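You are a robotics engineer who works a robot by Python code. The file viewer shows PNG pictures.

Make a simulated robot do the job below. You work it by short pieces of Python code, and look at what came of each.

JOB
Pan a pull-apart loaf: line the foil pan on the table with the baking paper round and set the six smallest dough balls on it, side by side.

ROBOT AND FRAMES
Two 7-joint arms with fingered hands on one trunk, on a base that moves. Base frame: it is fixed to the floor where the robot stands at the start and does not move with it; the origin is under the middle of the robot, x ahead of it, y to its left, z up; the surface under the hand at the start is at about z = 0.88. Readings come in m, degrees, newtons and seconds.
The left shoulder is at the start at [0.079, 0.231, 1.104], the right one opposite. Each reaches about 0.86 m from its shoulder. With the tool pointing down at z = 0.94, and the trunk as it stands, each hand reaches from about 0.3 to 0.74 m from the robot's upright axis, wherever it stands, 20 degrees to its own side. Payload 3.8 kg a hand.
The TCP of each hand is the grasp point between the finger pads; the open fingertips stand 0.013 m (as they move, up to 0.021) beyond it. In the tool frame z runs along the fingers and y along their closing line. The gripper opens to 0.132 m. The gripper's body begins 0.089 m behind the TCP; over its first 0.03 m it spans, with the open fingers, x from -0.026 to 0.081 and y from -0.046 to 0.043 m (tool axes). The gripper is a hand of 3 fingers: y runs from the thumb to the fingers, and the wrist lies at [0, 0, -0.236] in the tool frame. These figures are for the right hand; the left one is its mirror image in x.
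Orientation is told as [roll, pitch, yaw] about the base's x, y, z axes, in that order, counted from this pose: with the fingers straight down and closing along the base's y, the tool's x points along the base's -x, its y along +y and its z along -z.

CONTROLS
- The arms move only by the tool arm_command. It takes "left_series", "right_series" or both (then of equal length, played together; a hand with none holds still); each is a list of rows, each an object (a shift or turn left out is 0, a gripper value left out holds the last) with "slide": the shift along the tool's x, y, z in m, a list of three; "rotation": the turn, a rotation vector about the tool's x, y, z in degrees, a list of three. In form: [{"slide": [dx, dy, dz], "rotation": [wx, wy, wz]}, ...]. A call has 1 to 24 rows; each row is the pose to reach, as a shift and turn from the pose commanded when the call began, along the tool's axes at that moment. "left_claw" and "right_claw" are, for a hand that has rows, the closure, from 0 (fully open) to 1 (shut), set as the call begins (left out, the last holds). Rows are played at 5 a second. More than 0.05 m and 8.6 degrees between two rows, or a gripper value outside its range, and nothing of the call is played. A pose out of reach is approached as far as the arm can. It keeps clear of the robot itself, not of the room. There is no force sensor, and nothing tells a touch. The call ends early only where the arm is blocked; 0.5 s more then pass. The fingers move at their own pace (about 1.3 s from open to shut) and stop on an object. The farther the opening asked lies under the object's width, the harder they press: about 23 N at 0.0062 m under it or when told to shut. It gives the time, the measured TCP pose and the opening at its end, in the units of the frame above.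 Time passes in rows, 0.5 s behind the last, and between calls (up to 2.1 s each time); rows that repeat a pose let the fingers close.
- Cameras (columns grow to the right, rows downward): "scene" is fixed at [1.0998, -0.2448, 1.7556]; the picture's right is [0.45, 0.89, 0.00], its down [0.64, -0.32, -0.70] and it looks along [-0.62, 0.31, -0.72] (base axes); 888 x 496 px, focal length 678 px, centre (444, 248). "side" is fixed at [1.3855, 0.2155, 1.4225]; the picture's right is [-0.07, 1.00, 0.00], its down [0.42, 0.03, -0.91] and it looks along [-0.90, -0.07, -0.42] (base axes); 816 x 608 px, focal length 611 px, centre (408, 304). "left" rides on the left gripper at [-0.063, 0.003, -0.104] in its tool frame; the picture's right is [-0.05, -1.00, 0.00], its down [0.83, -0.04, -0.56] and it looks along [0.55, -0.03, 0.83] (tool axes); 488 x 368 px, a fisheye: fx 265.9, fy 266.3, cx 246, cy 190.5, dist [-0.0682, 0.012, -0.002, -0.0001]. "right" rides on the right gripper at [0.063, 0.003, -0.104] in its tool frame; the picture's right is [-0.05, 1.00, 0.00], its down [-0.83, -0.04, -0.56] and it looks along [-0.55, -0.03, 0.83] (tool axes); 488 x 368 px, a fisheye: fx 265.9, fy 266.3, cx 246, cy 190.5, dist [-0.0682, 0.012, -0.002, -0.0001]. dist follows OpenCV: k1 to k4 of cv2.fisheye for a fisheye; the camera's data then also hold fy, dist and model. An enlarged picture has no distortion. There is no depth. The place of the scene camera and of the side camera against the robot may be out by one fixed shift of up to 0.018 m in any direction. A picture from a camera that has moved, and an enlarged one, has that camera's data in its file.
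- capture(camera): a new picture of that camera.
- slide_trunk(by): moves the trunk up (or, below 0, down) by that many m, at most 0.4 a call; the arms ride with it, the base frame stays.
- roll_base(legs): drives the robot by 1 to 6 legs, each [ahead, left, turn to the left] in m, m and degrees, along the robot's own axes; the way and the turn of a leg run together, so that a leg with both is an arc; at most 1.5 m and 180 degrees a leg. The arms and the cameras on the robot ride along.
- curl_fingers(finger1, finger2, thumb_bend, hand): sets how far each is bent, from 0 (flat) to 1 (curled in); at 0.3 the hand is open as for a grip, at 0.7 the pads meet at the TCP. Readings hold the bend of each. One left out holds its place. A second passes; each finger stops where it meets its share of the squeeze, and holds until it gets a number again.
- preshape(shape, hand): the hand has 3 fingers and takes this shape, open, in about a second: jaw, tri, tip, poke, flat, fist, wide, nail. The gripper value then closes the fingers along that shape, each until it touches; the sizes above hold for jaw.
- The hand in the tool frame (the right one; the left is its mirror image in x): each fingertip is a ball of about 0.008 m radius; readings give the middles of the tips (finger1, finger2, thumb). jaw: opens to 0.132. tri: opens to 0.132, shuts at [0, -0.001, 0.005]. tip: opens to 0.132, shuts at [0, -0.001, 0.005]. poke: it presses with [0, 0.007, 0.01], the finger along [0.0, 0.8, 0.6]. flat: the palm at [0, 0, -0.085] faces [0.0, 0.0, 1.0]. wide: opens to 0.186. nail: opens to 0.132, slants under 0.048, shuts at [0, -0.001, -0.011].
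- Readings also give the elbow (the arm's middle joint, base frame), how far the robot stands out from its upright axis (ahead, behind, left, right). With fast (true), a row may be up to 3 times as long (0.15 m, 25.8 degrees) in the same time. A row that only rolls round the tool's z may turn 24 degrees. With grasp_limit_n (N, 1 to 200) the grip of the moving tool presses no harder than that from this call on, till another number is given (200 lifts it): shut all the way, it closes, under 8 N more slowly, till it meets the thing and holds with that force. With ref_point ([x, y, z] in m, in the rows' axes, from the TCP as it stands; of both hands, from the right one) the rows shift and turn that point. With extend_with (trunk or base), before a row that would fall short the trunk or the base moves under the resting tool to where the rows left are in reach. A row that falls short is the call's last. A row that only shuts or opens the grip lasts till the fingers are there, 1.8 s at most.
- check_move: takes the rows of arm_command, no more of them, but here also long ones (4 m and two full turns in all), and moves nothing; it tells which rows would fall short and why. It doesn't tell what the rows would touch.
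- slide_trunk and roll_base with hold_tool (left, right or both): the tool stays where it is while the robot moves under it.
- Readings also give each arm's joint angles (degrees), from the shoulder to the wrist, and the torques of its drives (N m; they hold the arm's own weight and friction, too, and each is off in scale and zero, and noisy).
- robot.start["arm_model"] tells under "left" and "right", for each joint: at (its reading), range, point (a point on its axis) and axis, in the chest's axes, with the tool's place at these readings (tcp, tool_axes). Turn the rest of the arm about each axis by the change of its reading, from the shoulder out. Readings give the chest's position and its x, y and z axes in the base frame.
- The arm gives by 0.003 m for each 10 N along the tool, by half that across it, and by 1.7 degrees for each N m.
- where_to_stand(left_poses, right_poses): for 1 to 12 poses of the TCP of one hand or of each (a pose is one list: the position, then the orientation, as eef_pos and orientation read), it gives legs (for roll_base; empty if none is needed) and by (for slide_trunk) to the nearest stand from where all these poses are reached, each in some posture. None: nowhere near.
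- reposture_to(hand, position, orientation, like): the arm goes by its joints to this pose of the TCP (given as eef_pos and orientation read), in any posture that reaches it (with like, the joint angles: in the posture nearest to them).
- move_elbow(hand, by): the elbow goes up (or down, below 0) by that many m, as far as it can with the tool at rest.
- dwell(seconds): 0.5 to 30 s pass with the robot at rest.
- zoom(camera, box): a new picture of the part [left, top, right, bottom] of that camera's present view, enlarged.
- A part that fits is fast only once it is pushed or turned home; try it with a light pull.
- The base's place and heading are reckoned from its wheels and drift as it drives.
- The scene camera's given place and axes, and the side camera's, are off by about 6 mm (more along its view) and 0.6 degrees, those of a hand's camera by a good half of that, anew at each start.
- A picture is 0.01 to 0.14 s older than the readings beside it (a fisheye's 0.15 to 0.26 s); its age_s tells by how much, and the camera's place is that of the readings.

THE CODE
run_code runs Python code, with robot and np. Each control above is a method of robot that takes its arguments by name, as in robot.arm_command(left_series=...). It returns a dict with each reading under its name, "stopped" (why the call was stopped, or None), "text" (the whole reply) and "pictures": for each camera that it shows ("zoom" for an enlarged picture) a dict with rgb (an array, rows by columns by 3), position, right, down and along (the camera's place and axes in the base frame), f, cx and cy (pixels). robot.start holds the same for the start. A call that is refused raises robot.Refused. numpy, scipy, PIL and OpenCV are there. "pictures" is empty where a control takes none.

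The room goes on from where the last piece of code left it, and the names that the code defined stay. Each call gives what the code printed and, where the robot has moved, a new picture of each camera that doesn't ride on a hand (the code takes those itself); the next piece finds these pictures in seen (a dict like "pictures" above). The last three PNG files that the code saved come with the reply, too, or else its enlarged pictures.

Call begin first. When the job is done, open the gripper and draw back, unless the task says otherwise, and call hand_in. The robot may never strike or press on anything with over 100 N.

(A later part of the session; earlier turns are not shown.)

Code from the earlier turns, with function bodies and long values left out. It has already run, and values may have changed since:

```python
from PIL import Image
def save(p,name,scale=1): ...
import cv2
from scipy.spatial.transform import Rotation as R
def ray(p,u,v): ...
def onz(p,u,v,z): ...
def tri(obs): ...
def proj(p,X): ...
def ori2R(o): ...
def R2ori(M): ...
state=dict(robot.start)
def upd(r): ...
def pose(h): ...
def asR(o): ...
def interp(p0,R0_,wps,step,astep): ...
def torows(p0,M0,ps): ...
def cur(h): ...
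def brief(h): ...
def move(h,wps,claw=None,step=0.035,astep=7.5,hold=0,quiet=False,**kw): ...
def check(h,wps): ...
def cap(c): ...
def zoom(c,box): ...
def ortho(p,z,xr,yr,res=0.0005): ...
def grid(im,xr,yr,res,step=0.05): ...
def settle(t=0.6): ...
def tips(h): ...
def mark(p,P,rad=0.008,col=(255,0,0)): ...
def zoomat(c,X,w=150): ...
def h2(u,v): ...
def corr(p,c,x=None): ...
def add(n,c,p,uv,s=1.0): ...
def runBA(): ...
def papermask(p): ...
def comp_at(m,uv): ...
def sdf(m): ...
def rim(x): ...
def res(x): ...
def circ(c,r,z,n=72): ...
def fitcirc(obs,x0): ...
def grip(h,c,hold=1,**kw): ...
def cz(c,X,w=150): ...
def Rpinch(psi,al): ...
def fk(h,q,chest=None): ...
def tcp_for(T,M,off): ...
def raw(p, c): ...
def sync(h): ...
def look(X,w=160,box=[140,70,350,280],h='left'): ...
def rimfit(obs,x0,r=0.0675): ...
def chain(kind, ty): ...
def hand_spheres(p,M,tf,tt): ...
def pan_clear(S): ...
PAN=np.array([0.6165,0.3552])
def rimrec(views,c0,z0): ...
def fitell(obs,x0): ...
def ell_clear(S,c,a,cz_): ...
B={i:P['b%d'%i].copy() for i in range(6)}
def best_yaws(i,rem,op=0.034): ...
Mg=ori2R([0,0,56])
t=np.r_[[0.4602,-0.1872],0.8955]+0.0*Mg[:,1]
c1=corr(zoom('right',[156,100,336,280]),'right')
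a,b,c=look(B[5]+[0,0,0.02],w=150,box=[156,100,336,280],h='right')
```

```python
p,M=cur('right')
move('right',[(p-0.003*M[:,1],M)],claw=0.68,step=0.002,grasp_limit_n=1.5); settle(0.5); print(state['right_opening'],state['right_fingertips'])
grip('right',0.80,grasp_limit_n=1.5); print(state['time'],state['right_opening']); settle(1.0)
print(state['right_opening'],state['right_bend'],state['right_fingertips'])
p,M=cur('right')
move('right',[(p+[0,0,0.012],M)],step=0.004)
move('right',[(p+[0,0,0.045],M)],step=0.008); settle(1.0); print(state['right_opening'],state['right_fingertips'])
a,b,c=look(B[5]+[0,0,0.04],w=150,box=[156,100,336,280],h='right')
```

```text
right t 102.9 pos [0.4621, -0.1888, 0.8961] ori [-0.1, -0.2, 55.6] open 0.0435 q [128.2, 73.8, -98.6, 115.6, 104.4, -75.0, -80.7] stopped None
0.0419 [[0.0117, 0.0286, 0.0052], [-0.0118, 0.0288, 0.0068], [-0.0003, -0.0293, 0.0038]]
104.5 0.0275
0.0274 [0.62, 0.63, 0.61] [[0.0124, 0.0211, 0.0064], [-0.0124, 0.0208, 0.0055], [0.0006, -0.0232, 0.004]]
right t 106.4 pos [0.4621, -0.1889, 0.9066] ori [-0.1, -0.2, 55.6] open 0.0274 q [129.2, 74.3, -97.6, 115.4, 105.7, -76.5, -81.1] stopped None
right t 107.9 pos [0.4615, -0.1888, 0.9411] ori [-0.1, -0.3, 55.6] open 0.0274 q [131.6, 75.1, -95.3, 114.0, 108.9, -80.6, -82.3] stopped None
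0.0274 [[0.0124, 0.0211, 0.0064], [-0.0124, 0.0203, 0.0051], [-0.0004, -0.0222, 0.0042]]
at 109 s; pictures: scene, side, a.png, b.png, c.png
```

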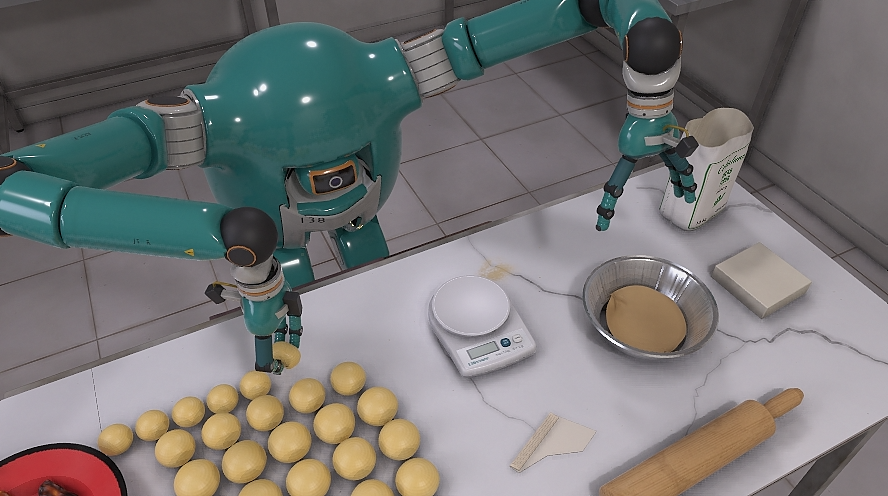

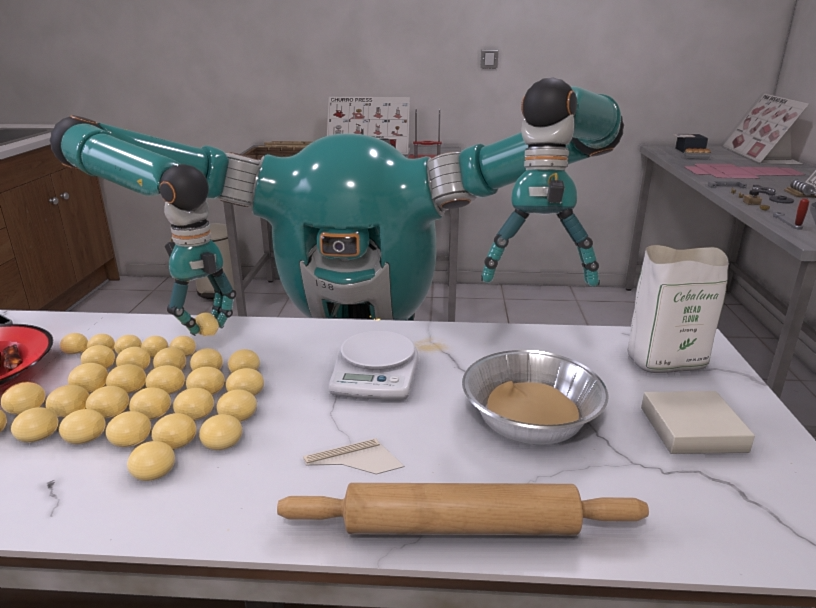

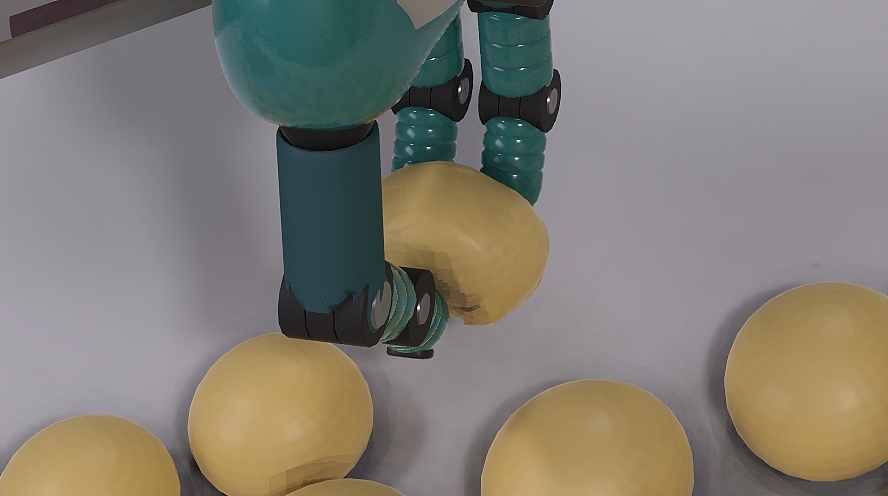

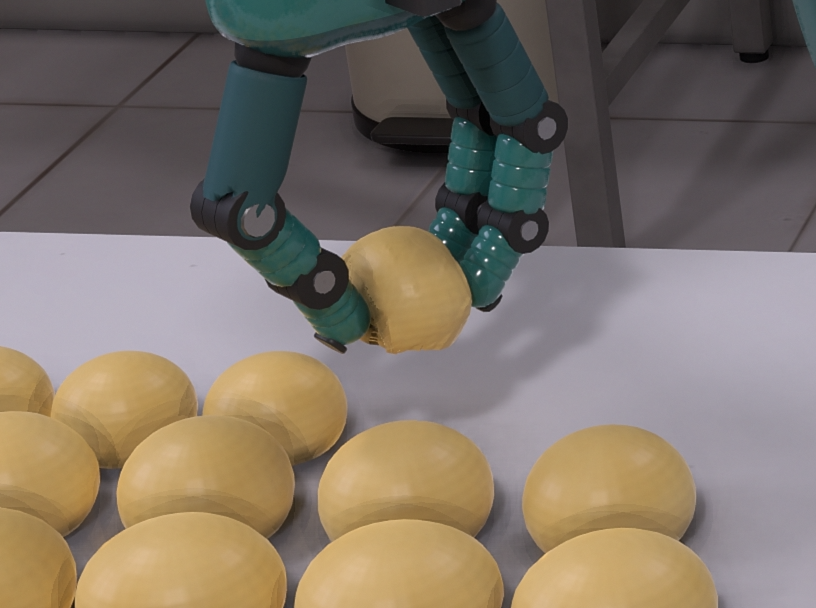

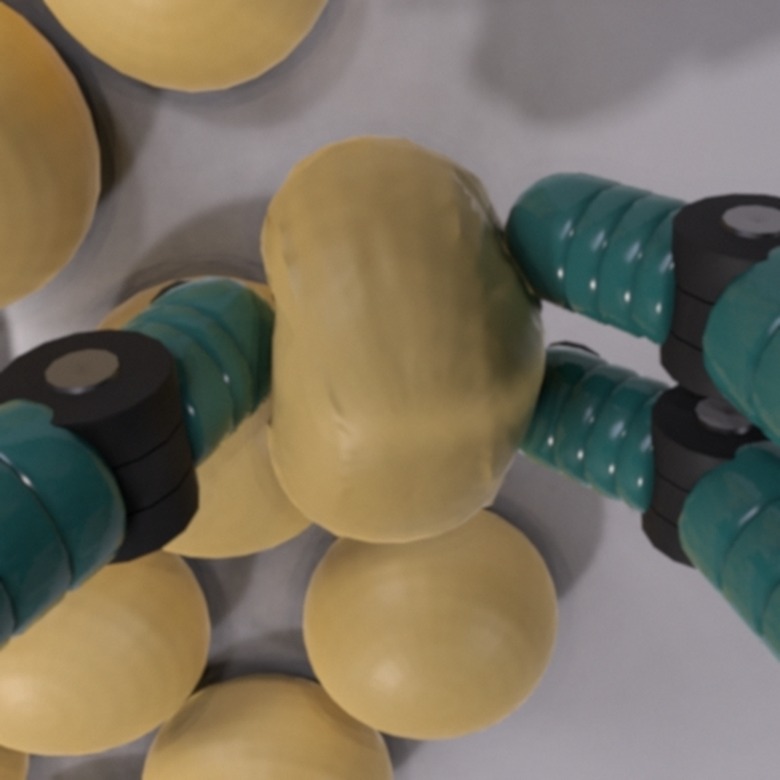

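```python
Mr=ori2R([0,0,45])
RELAY=np.array([0.42,-0.05])
move('right',[(np.r_[RELAY,0.945],Mr)],step=0.015,astep=4); settle(0.5); sync('right')
move('right',[(np.r_[RELAY,0.91],Mr)],step=0.008)
move('right',[(np.r_[RELAY,0.8962],Mr)],step=0.004); settle(0.5)
grip('right',0.55); settle(0.5)
move('right',[(np.r_[RELAY,0.96],Mr)],step=0.012); settle()
a,b,c=look(np.r_[RELAY,0.9],w=150,box=[156,40,336,220],h='right')
```

```text
right t 111.3 pos [0.4193, -0.05, 0.9449] ori [-0.1, 0.0, 44.8] open 0.0274 q [138.1, 54.2, -94.5, 113.2, 112.8, -76.2, -51.9] stopped None
right t 113.1 pos [0.421, -0.0499, 0.9098] ori [0.0, 0.0, 44.9] open 0.0274 q [134.5, 53.1, -95.9, 114.5, 108.4, -73.2, -50.2] stopped None
right t 114.1 pos [0.4204, -0.0495, 0.897] ori [-0.1, 0.0, 44.9] open 0.0274 q [133.1, 52.5, -96.5, 114.8, 106.6, -72.1, -49.5] stopped None
right t 117.7 pos [0.4204, -0.0494, 0.9594] ori [0.0, 0.0, 44.9] open 0.0587 q [138.0, 54.7, -92.4, 112.4, 113.7, -78.4, -52.5] stopped None
at 118 s; pictures: scene, side, a.png, b.png, c.png
```

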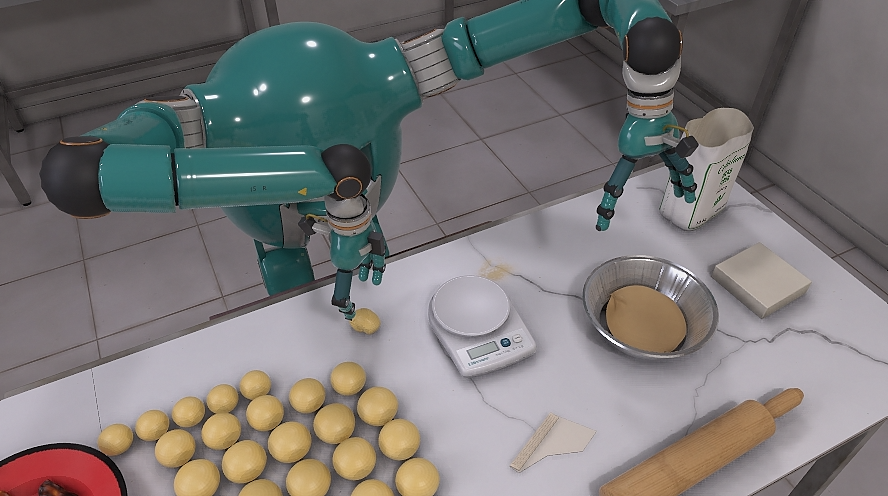

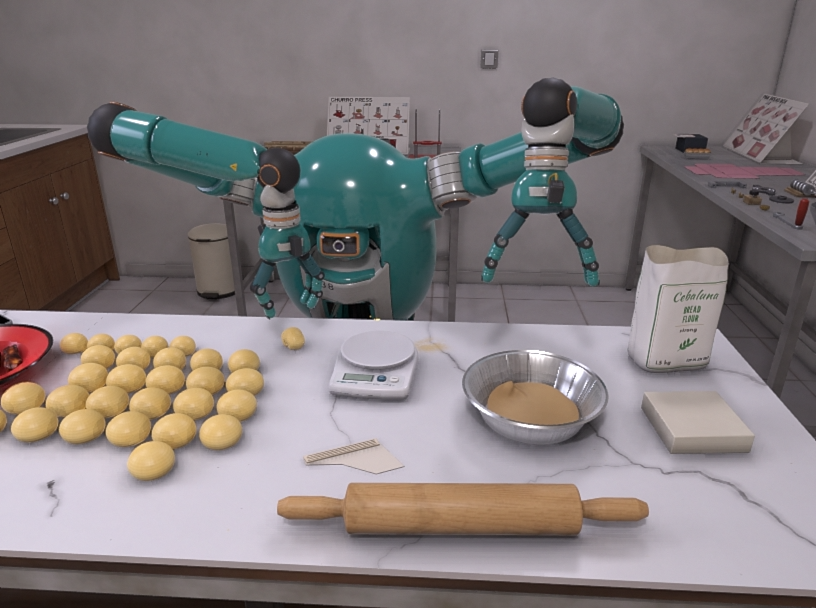

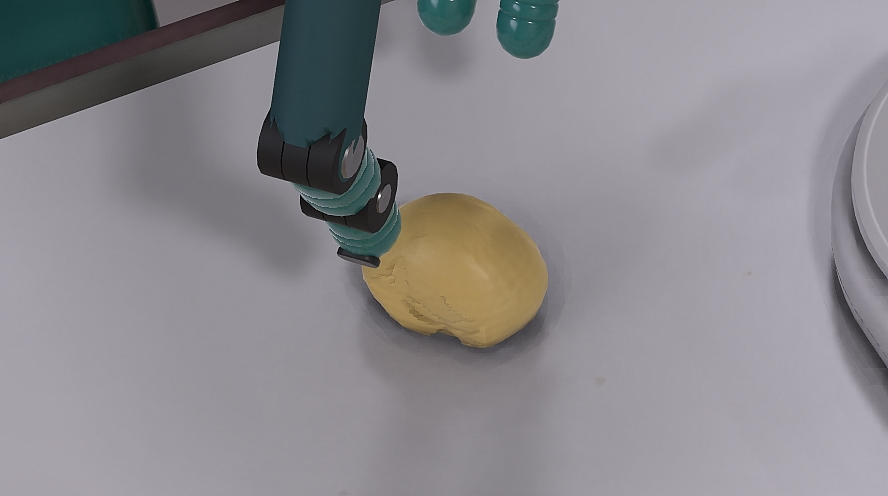

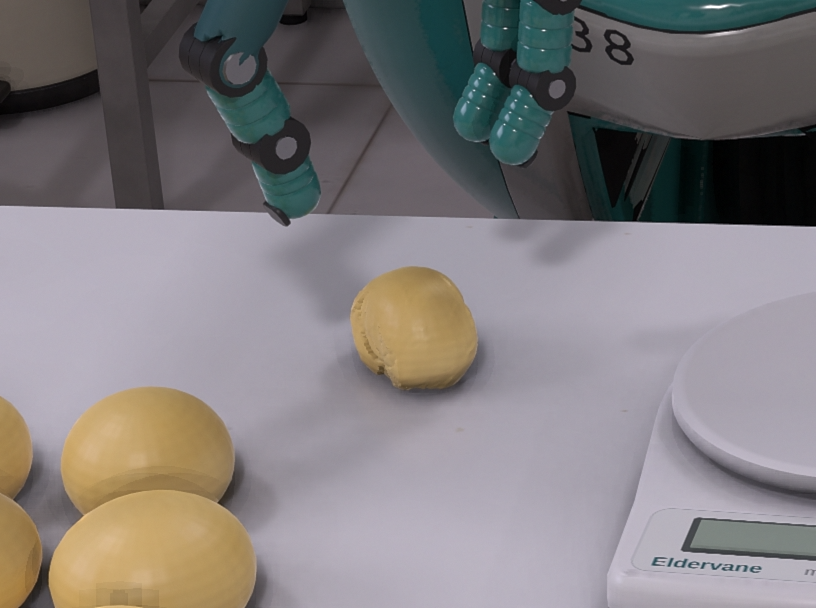

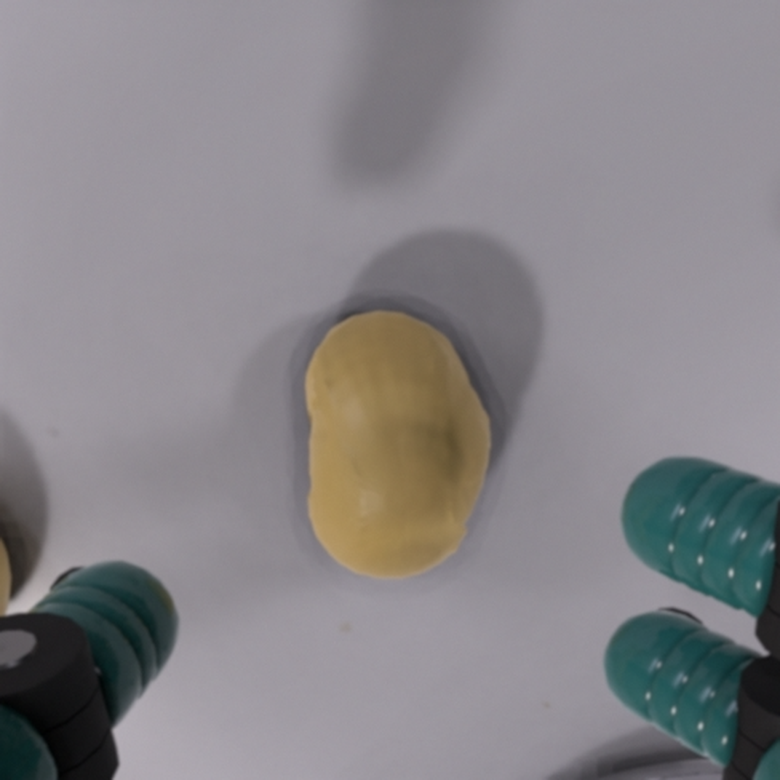

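```python
def doughmask(p):
    hsv=cv2.cvtColor(np.asarray(p['rgb']).astype(np.uint8),cv2.COLOR_RGB2HSV)
    return ((hsv[...,0]>=17)&(hsv[...,0]<30)&(hsv[...,1]>85)&(hsv[...,2]>70)).astype(np.uint8)
def blob(p,X,z=0.891):
    m=comp_at(cv2.morphologyEx(doughmask(p),cv2.MORPH_OPEN,np.ones((3,3),np.uint8)),proj(p,X)[0]).astype(np.uint8)
    cn=max(cv2.findContours(m,cv2.RETR_EXTERNAL,cv2.CHAIN_APPROX_NONE)[0],key=len)[:,0]
    Q=np.array([onz(p,u,v,z)[:2] for u,v in cn[::3]],np.float32)
    (cx,cy),(w,h_),ang=cv2.minAreaRect(Q*1000); mo=cv2.moments(Q*1000)
    return np.array([mo['m10']/mo['m00'],mo['m01']/mo['m00']])/1000,(round(w,1),round(h_,1),round(ang))
print(blob(c,np.r_[RELAY,0.891]))
move('right',[([0.43,-0.27,1.0],[0,0,45])])
Mq=ori2R([0,0,-45])
move('left',[([0.46,0.15,1.02],[0,0,-25]),(np.r_[RELAY,0.96],Mq)],claw=0.5); settle(); sync('left')
cl=corr(zoom('left',[156,40,336,220]),'left'); save(cl,'a.png'); print(blob(cl,np.r_[RELAY,0.891]))
```

```text
(array([ 0.4226, -0.0484]), (52.3, 33.8, 40))
right t 120.1 pos [0.4293, -0.2701, 1.0] ori [0.0, -0.1, 44.9] open 0.0587 q [137.3, 90.8, -93.6, 117.6, 113.7, -90.4, -81.1] stopped None
left t 123.3 pos [0.4203, -0.0522, 0.9606] ori [0.1, 0.2, -44.9] open 0.0657 q [141.6, 37.0, -92.9, 98.1, -62.8, 77.4, -49.5] stopped None
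(array([ 0.4205, -0.0467]), (51.1, 39.4, 47))
at 124 s; pictures: scene, side, a.png
```

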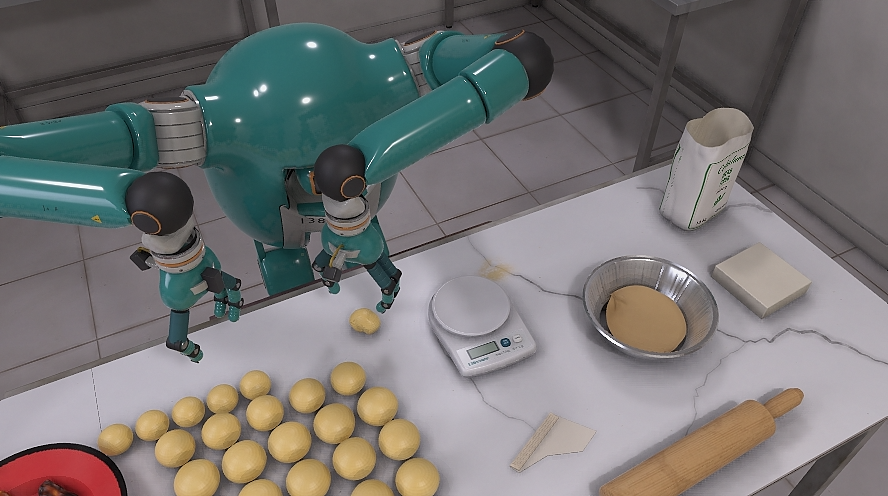

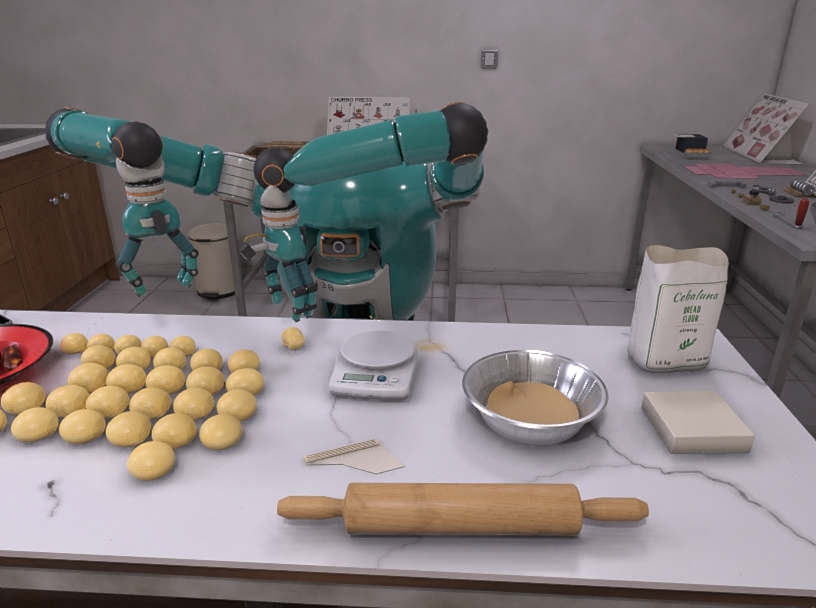

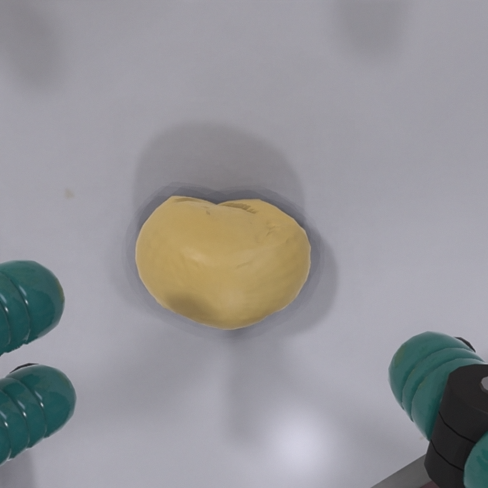

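```python
bc=np.array([0.4218,-0.048])
move('left',[(np.r_[bc,0.91],Mq)],step=0.01); settle(0.5); sync('left')
move('left',[(np.r_[bc,0.8975],Mq)],step=0.004)
grip('left',1-0.036/0.132,grasp_limit_n=4); settle(1.0); print(state['left_opening'],state['left_fingertips'])
c1=corr(zoom('left',[156,100,336,280]),'left')
grip('left',0.55); settle(1.0)
a,b,c=look(np.r_[RELAY,0.9],w=150,box=[156,100,336,280],h='left')
Image.fromarray(np.hstack([c1['rgb'],c['rgb']]).astype(np.uint8)).save('c.png'); print(blob(c,np.r_[bc,0.891]))
```

```text
left t 125.5 pos [0.4196, -0.049, 0.908] ori [0.0, 0.1, -44.9] open 0.0657 q [137.1, 35.8, -95.5, 100.7, -68.2, 72.5, -47.0] stopped None
left t 126.9 pos [0.4225, -0.0474, 0.8963] ori [0.0, -0.1, -45.2] open 0.0657 q [136.1, 35.7, -96.1, 101.0, -69.6, 71.5, -47.0] stopped None
0.0347 [[-0.0119, 0.0249, 0.0058], [0.0116, 0.0244, 0.0038], [0.0002, -0.0255, 0.0037]]
(array([ 0.4212, -0.0444]), (45.9, 49.0, 25))
at 131 s; pictures: scene, side, a.png, b.png, c.png
```

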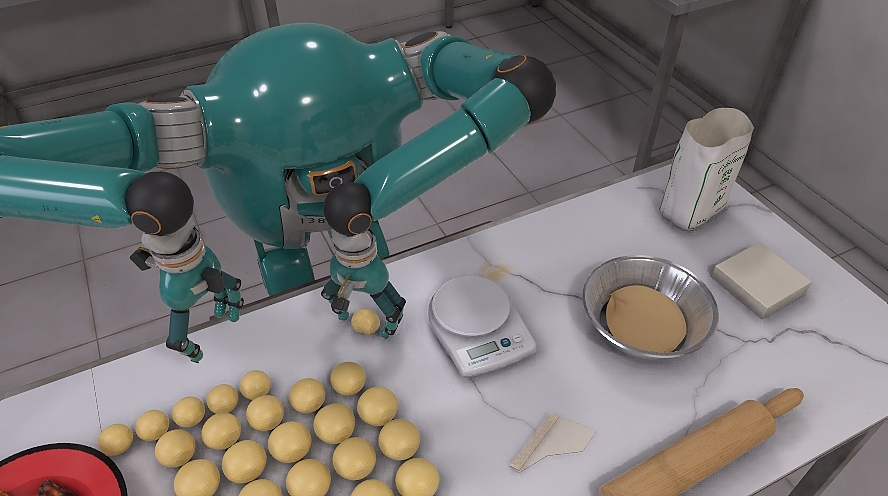

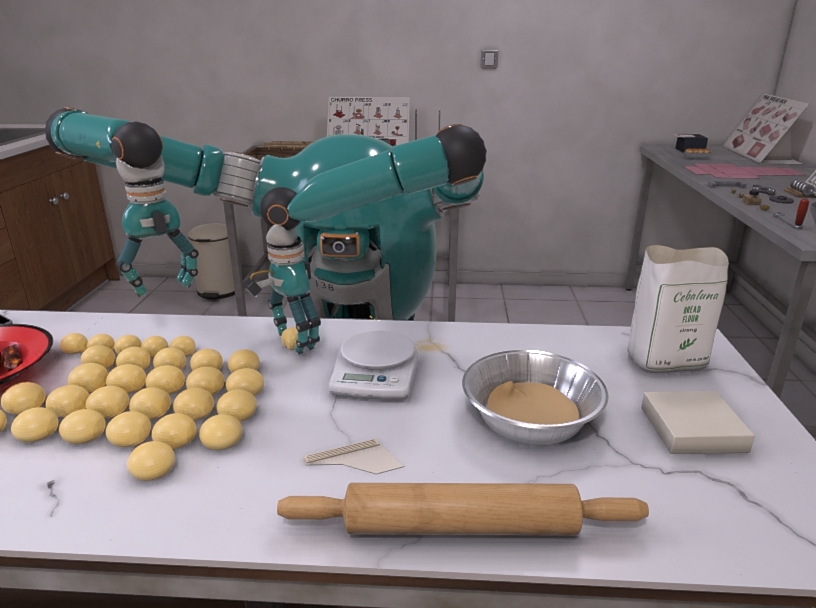

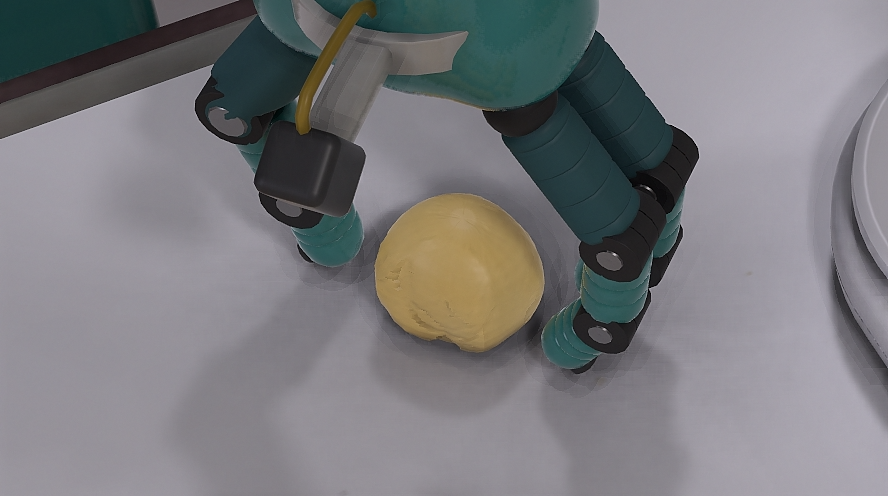

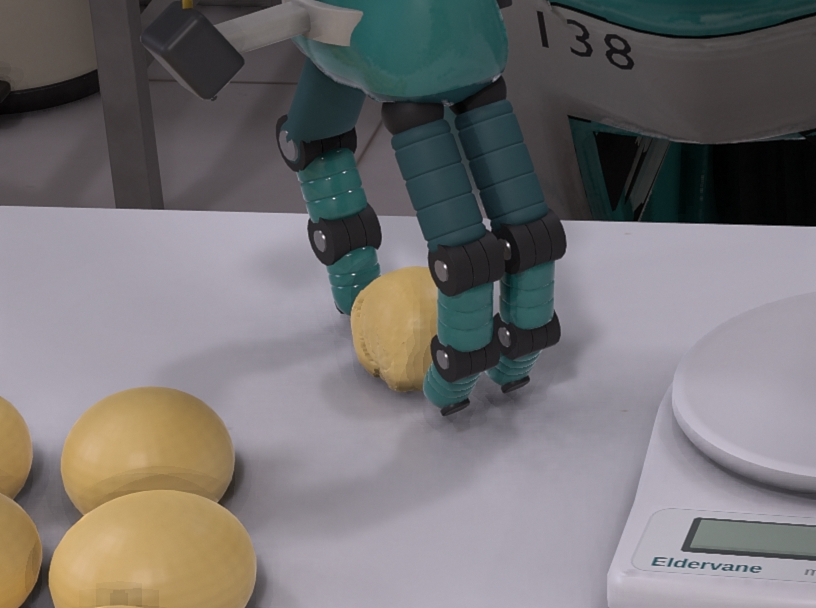

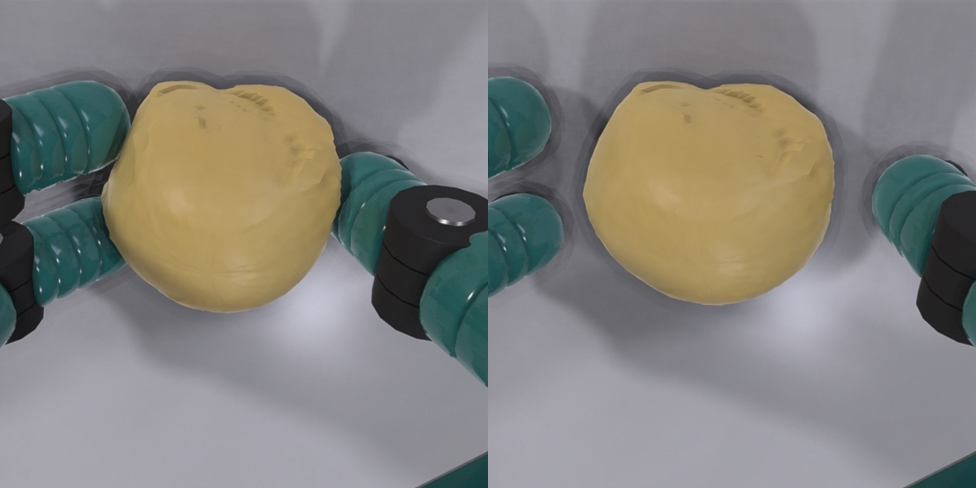

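```python
from scipy.optimize import differential_evolution
ball_t=np.array([0,-0.001,0.005]); ZP=0.883
def slot(ang,r): return PAN+r*np.array([np.cos(np.radians(ang)),np.sin(np.radians(ang))])
def place_pose(ang,r,yaw,tr,tt,dz):
    er=np.array([np.cos(np.radians(ang)),np.sin(np.radians(ang)),0]); et=np.cross([0,0,1],er)
    Mx=R.from_rotvec(np.radians(-tr*et+tt*er)).as_matrix()@ori2R([0,0,yaw])   # tr>0: the hand's top leans to the pan's middle
    til=np.arccos(-Mx[2,2]); hb=0.0125*np.cos(til)+0.0162*np.sin(til)
    cb=np.r_[slot(ang,r),ZP+hb+dz]
    return cb-Mx@ball_t,Mx
def clear_at(t,Mx,others,ops=(0.027,0.0325)):
    pc_=9;bc_=9
    for o in ops:
        S=hand_spheres(t,Mx,o,o); pc_=min(pc_,pan_clear(S))
        for q in others: bc_=min(bc_,ell_clear(S,np.r_[q,ZP+0.0125],0.0225,0.018))
    return pc_,bc_
for nm,others_a,r in [('first',[],0.049),('third',[120,240],0.049),('last',[60,120,180,240,300],0.044)]:
    others=[slot(a_,0.049) for a_ in others_a]
    for y0 in ([0,180] if nm!='last' else [90,270]):
        def cost(x):
            t,Mx=place_pose(0,r,*x); pc_,bc_=clear_at(t,Mx,others)
            return x[3]*1000+0.05*np.hypot(x[1],x[2])+5*max(0,0.003-pc_)*1000+3*max(0,0.001-bc_)*1000
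        s=differential_evolution(cost,[(y0-45,y0+45),(0,28),(-10,10),(0,0.03)],seed=1,maxiter=25,popsize=8,tol=1e-3,polish=False)
        t,Mx=place_pose(0,r,*s.x); print(nm,s.x,np.round(clear_at(t,Mx,others),4))
```

```text
first [16.9341  5.7481 -6.1478  0.0003] [0.003 9.   ]
first [164.261    9.1833   4.1801   0.    ] [0.0032 9.    ]
third [16.9341  5.7481 -6.1478  0.0003] [0.003  0.0165]
third [164.261    9.1833   4.1801   0.    ] [0.0032 0.0167]
last [91.0366 20.3459  9.4894  0.0053] [0.003  0.0005]
last [251.1904  26.9031   7.2856   0.0039] [0.003 0.001]
at 131 s; pictures: none, as the robot has not moved
```

```python
grip('left',1-0.0365/0.132,grasp_limit_n=2); settle(0.6); print(state['left_opening'],state['left_fingertips'])
p,M=cur('left')
move('left',[(p+[0,0,0.012],M)],step=0.004,quiet=True)
move('left',[(p+[0,0,0.10],M)],step=0.012); print(state['left_opening'])
t1,M1=place_pose(200,0.049,4.3,9,4,0.0); print(t1,R2ori(M1))
check('left',[(t1+[0,0,0.1],M1),(t1,M1)])
move('left',[(t1+[0,0,0.1],M1)],step=0.02,astep=4)
move('left',[(t1+[0,0,0.035],M1)],step=0.01); settle(); sync('left'); print(state['left_opening'])
a,b,c=look([0.61,0.35,0.91],w=170,box=[100,0,400,300])
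```

```text
0.0355 [[-0.0129, 0.0261, 0.0053], [0.012, 0.026, 0.0047], [0.0004, -0.0262, 0.0038]]
left t 136.5 pos [0.4228, -0.0474, 0.9979] ori [0.0, -0.2, -45.2] open 0.0351 q [143.1, 38.7, -90.0, 96.0, -60.7, 81.7, -51.5] stopped None
0.0351
[0.571  0.34   0.9029] [-6.323   7.5665  3.8815]
every row is in reach
left fingertips at the last pose, as now bent (base frame): [[0.583, 0.366, 0.892], [0.56, 0.364, 0.895], [0.576, 0.314, 0.901]]
left t 141.2 pos [0.5748, 0.3394, 1.0007] ori [-6.4, 7.3, 3.7] open 0.0351 q [131.7, 73.1, -101.6, 65.9, -58.8, 96.2, -67.5] stopped None
left t 142.9 pos [0.5741, 0.34, 0.9358] ori [-6.3, 7.3, 3.6] open 0.0351 q [125.2, 74.1, -101.5, 71.0, -60.4, 88.2, -66.5] stopped None
0.0351
at 144 s; pictures: scene, side, a.png, b.png, c.png
```

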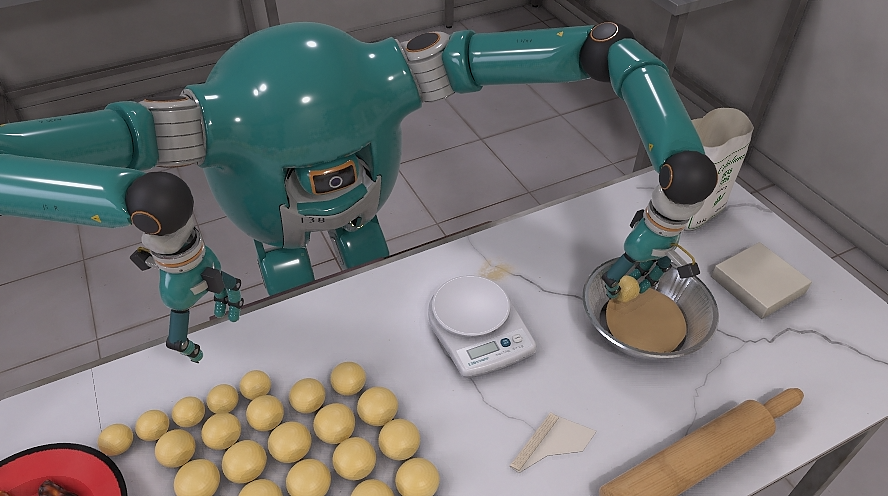

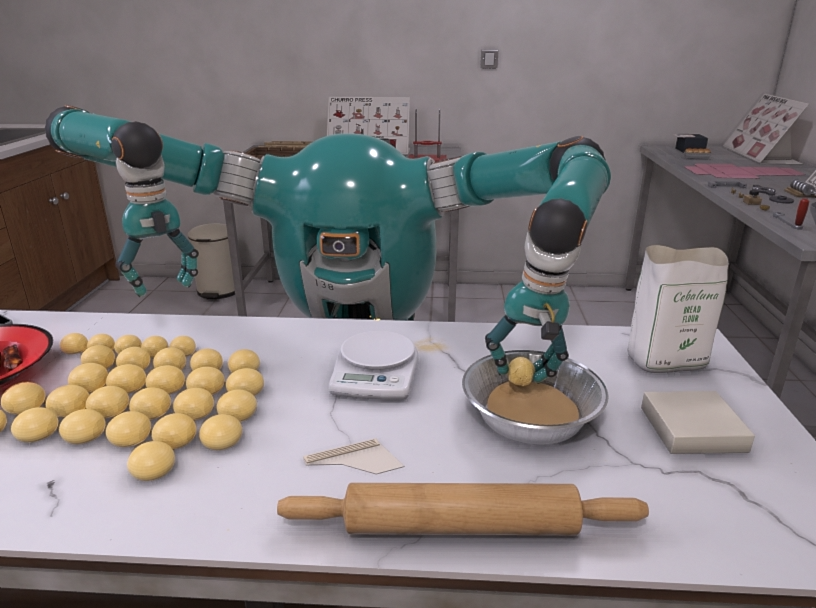

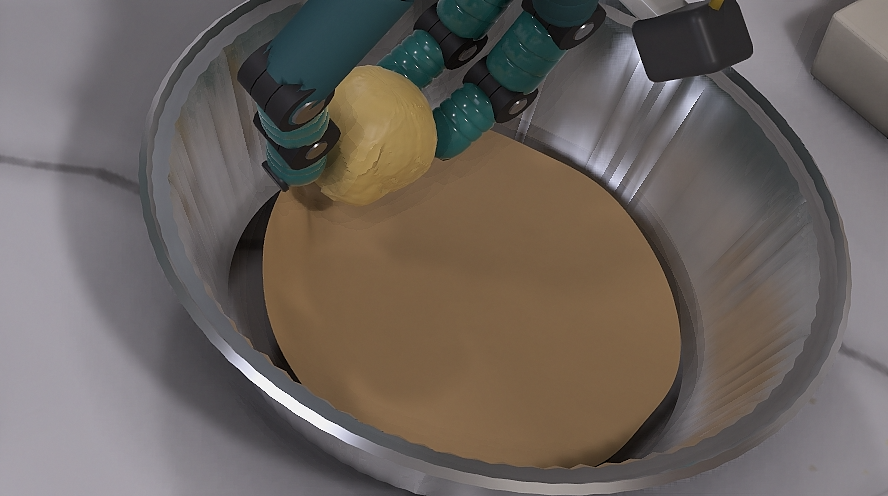

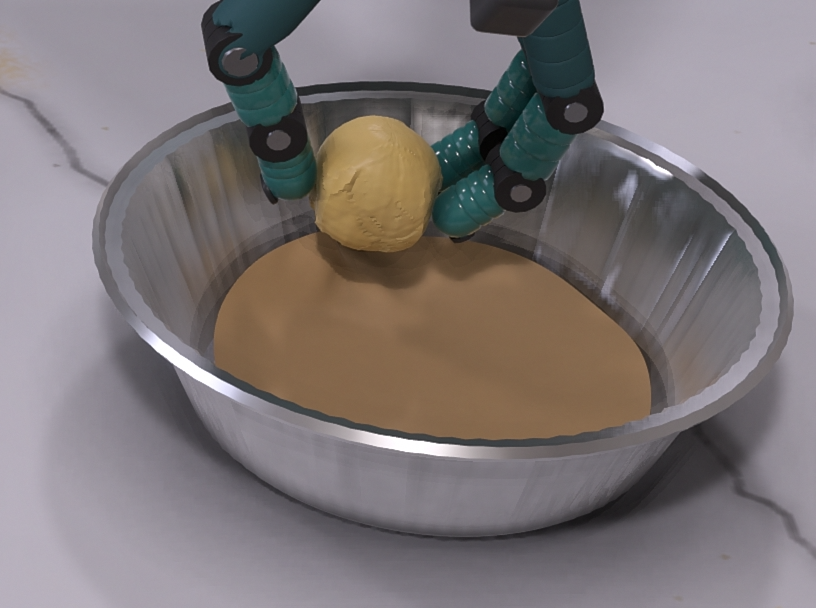

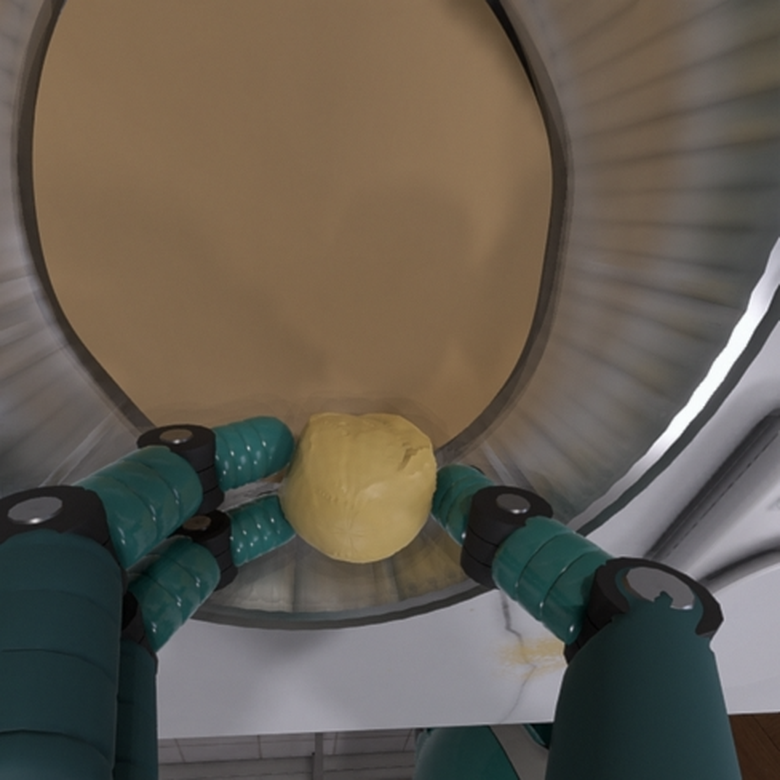

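```python
move('left',[(t1+[0,0,0.015],M1)],step=0.006); settle(0.5); sync('left')
move('left',[(t1+[0,0,0.002],M1)],step=0.003); settle(0.6); print(tips('left'))
grip('left',1-0.050/0.132); settle(0.8); print(state['left_opening'])
a,b,c=look([0.61,0.35,0.91],w=170,box=[100,0,400,300])
```

```text
left t 144.6 pos [0.571, 0.3415, 0.9168] ori [-6.8, 7.5, 3.6] open 0.0351 q [123.2, 74.4, -101.4, 72.2, -60.4, 86.1, -66.6] stopped None
left t 146.6 pos [0.5702, 0.3389, 0.9069] ori [-6.0, 7.9, 4.2] open 0.0351 q [123.2, 73.7, -103.4, 72.6, -60.2, 84.4, -65.8] stopped None
[[0.5799 0.365  0.8973]
 [0.5554 0.3632 0.9013]
 [0.5715 0.3124 0.906 ]]
0.0498
at 149 s; pictures: scene, side, a.png, b.png, c.png
```

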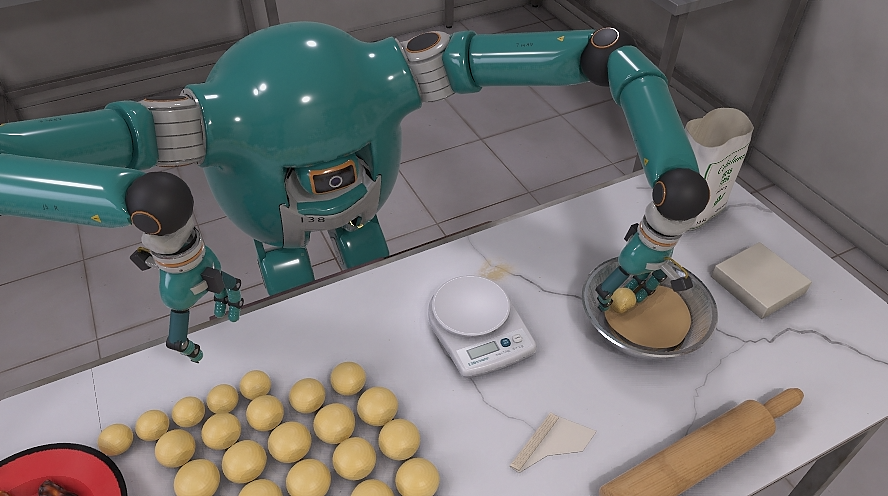

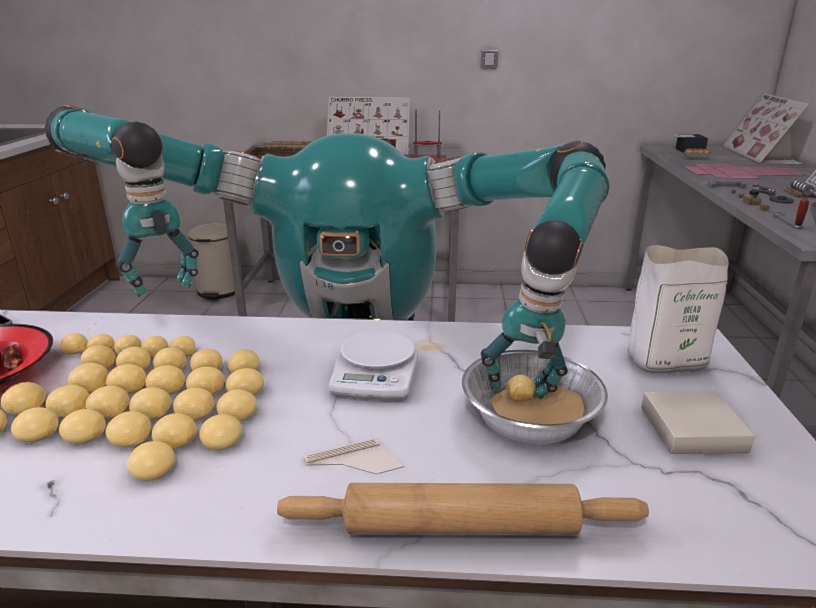

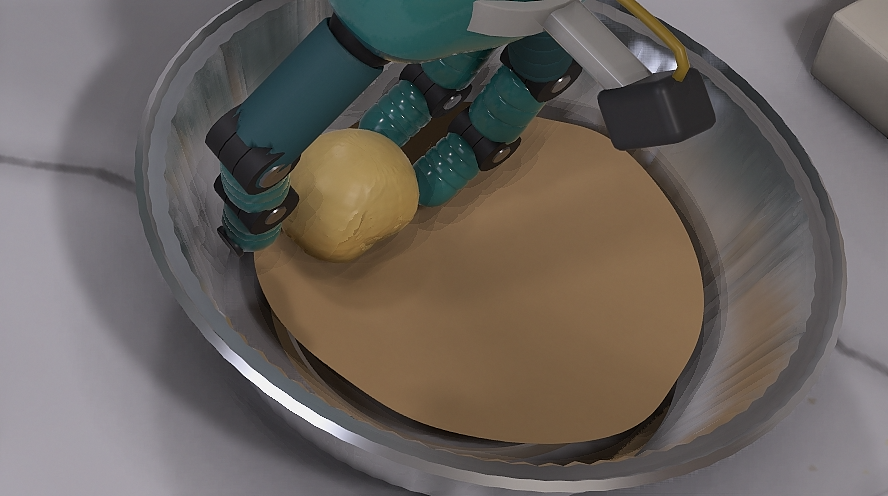

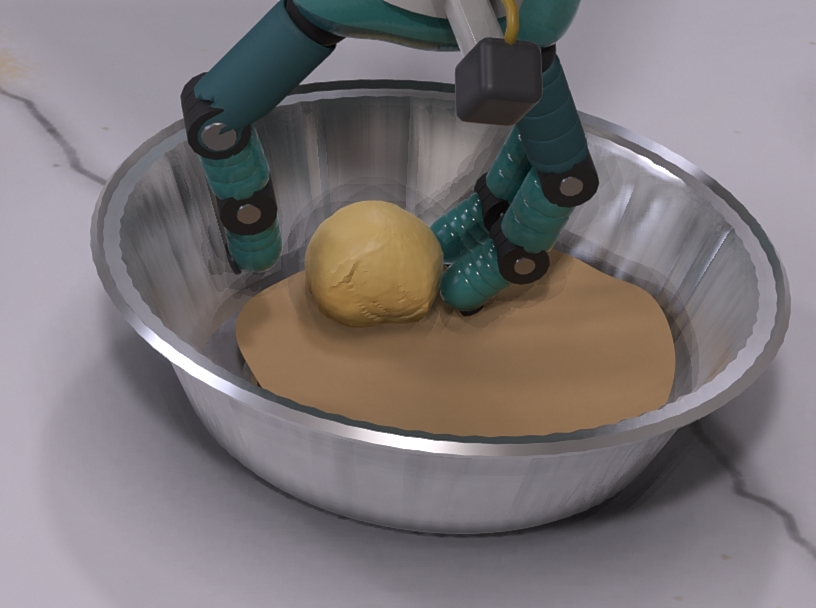

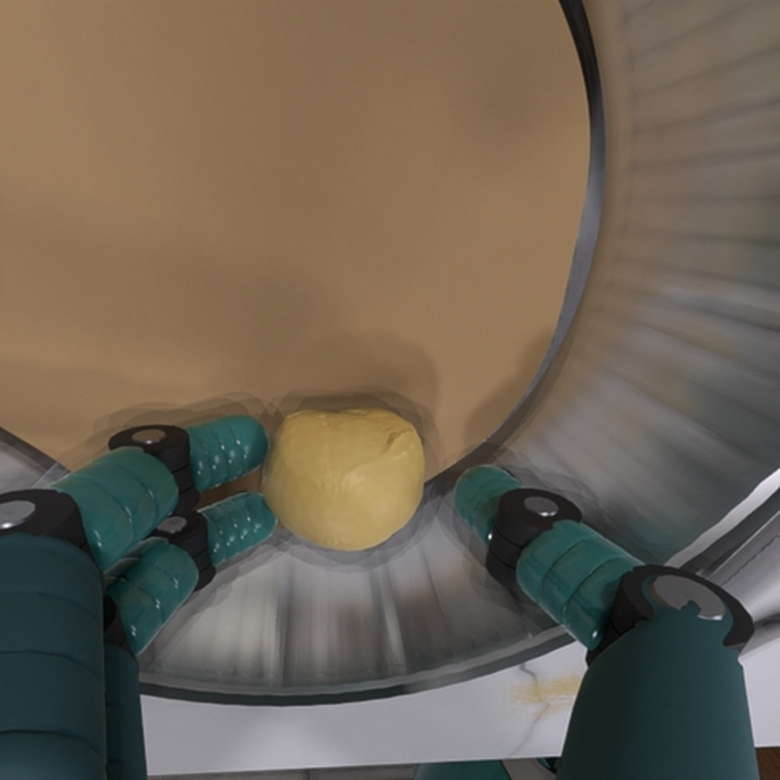

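```python
p,M=cur('left')
move('left',[(p+[0.001,0.003,0.003],M),(p+[0.002,0.005,0.015],M),(p+[0.004,0.005,0.07],M)],step=0.005)
def topview():
    move('left',[([0.625,0.36,1.05],[0,-33,0])],claw=0.0,step=0.025,astep=7,grasp_limit_n=200,quiet=True); settle(0.8); sync('left')
    return look([0.62,0.35,0.90],w=170,box=[136,80,356,300])
a,b,c=topview()
```

```text
left t 152.6 pos [0.5755, 0.3439, 0.9759] ori [-6.0, 7.9, 4.2] open 0.0499 q [128.5, 73.1, -100.7, 66.7, -59.8, 94.1, -67.1] stopped None
at 155 s; pictures: scene, side, a.png, b.png, c.png
```

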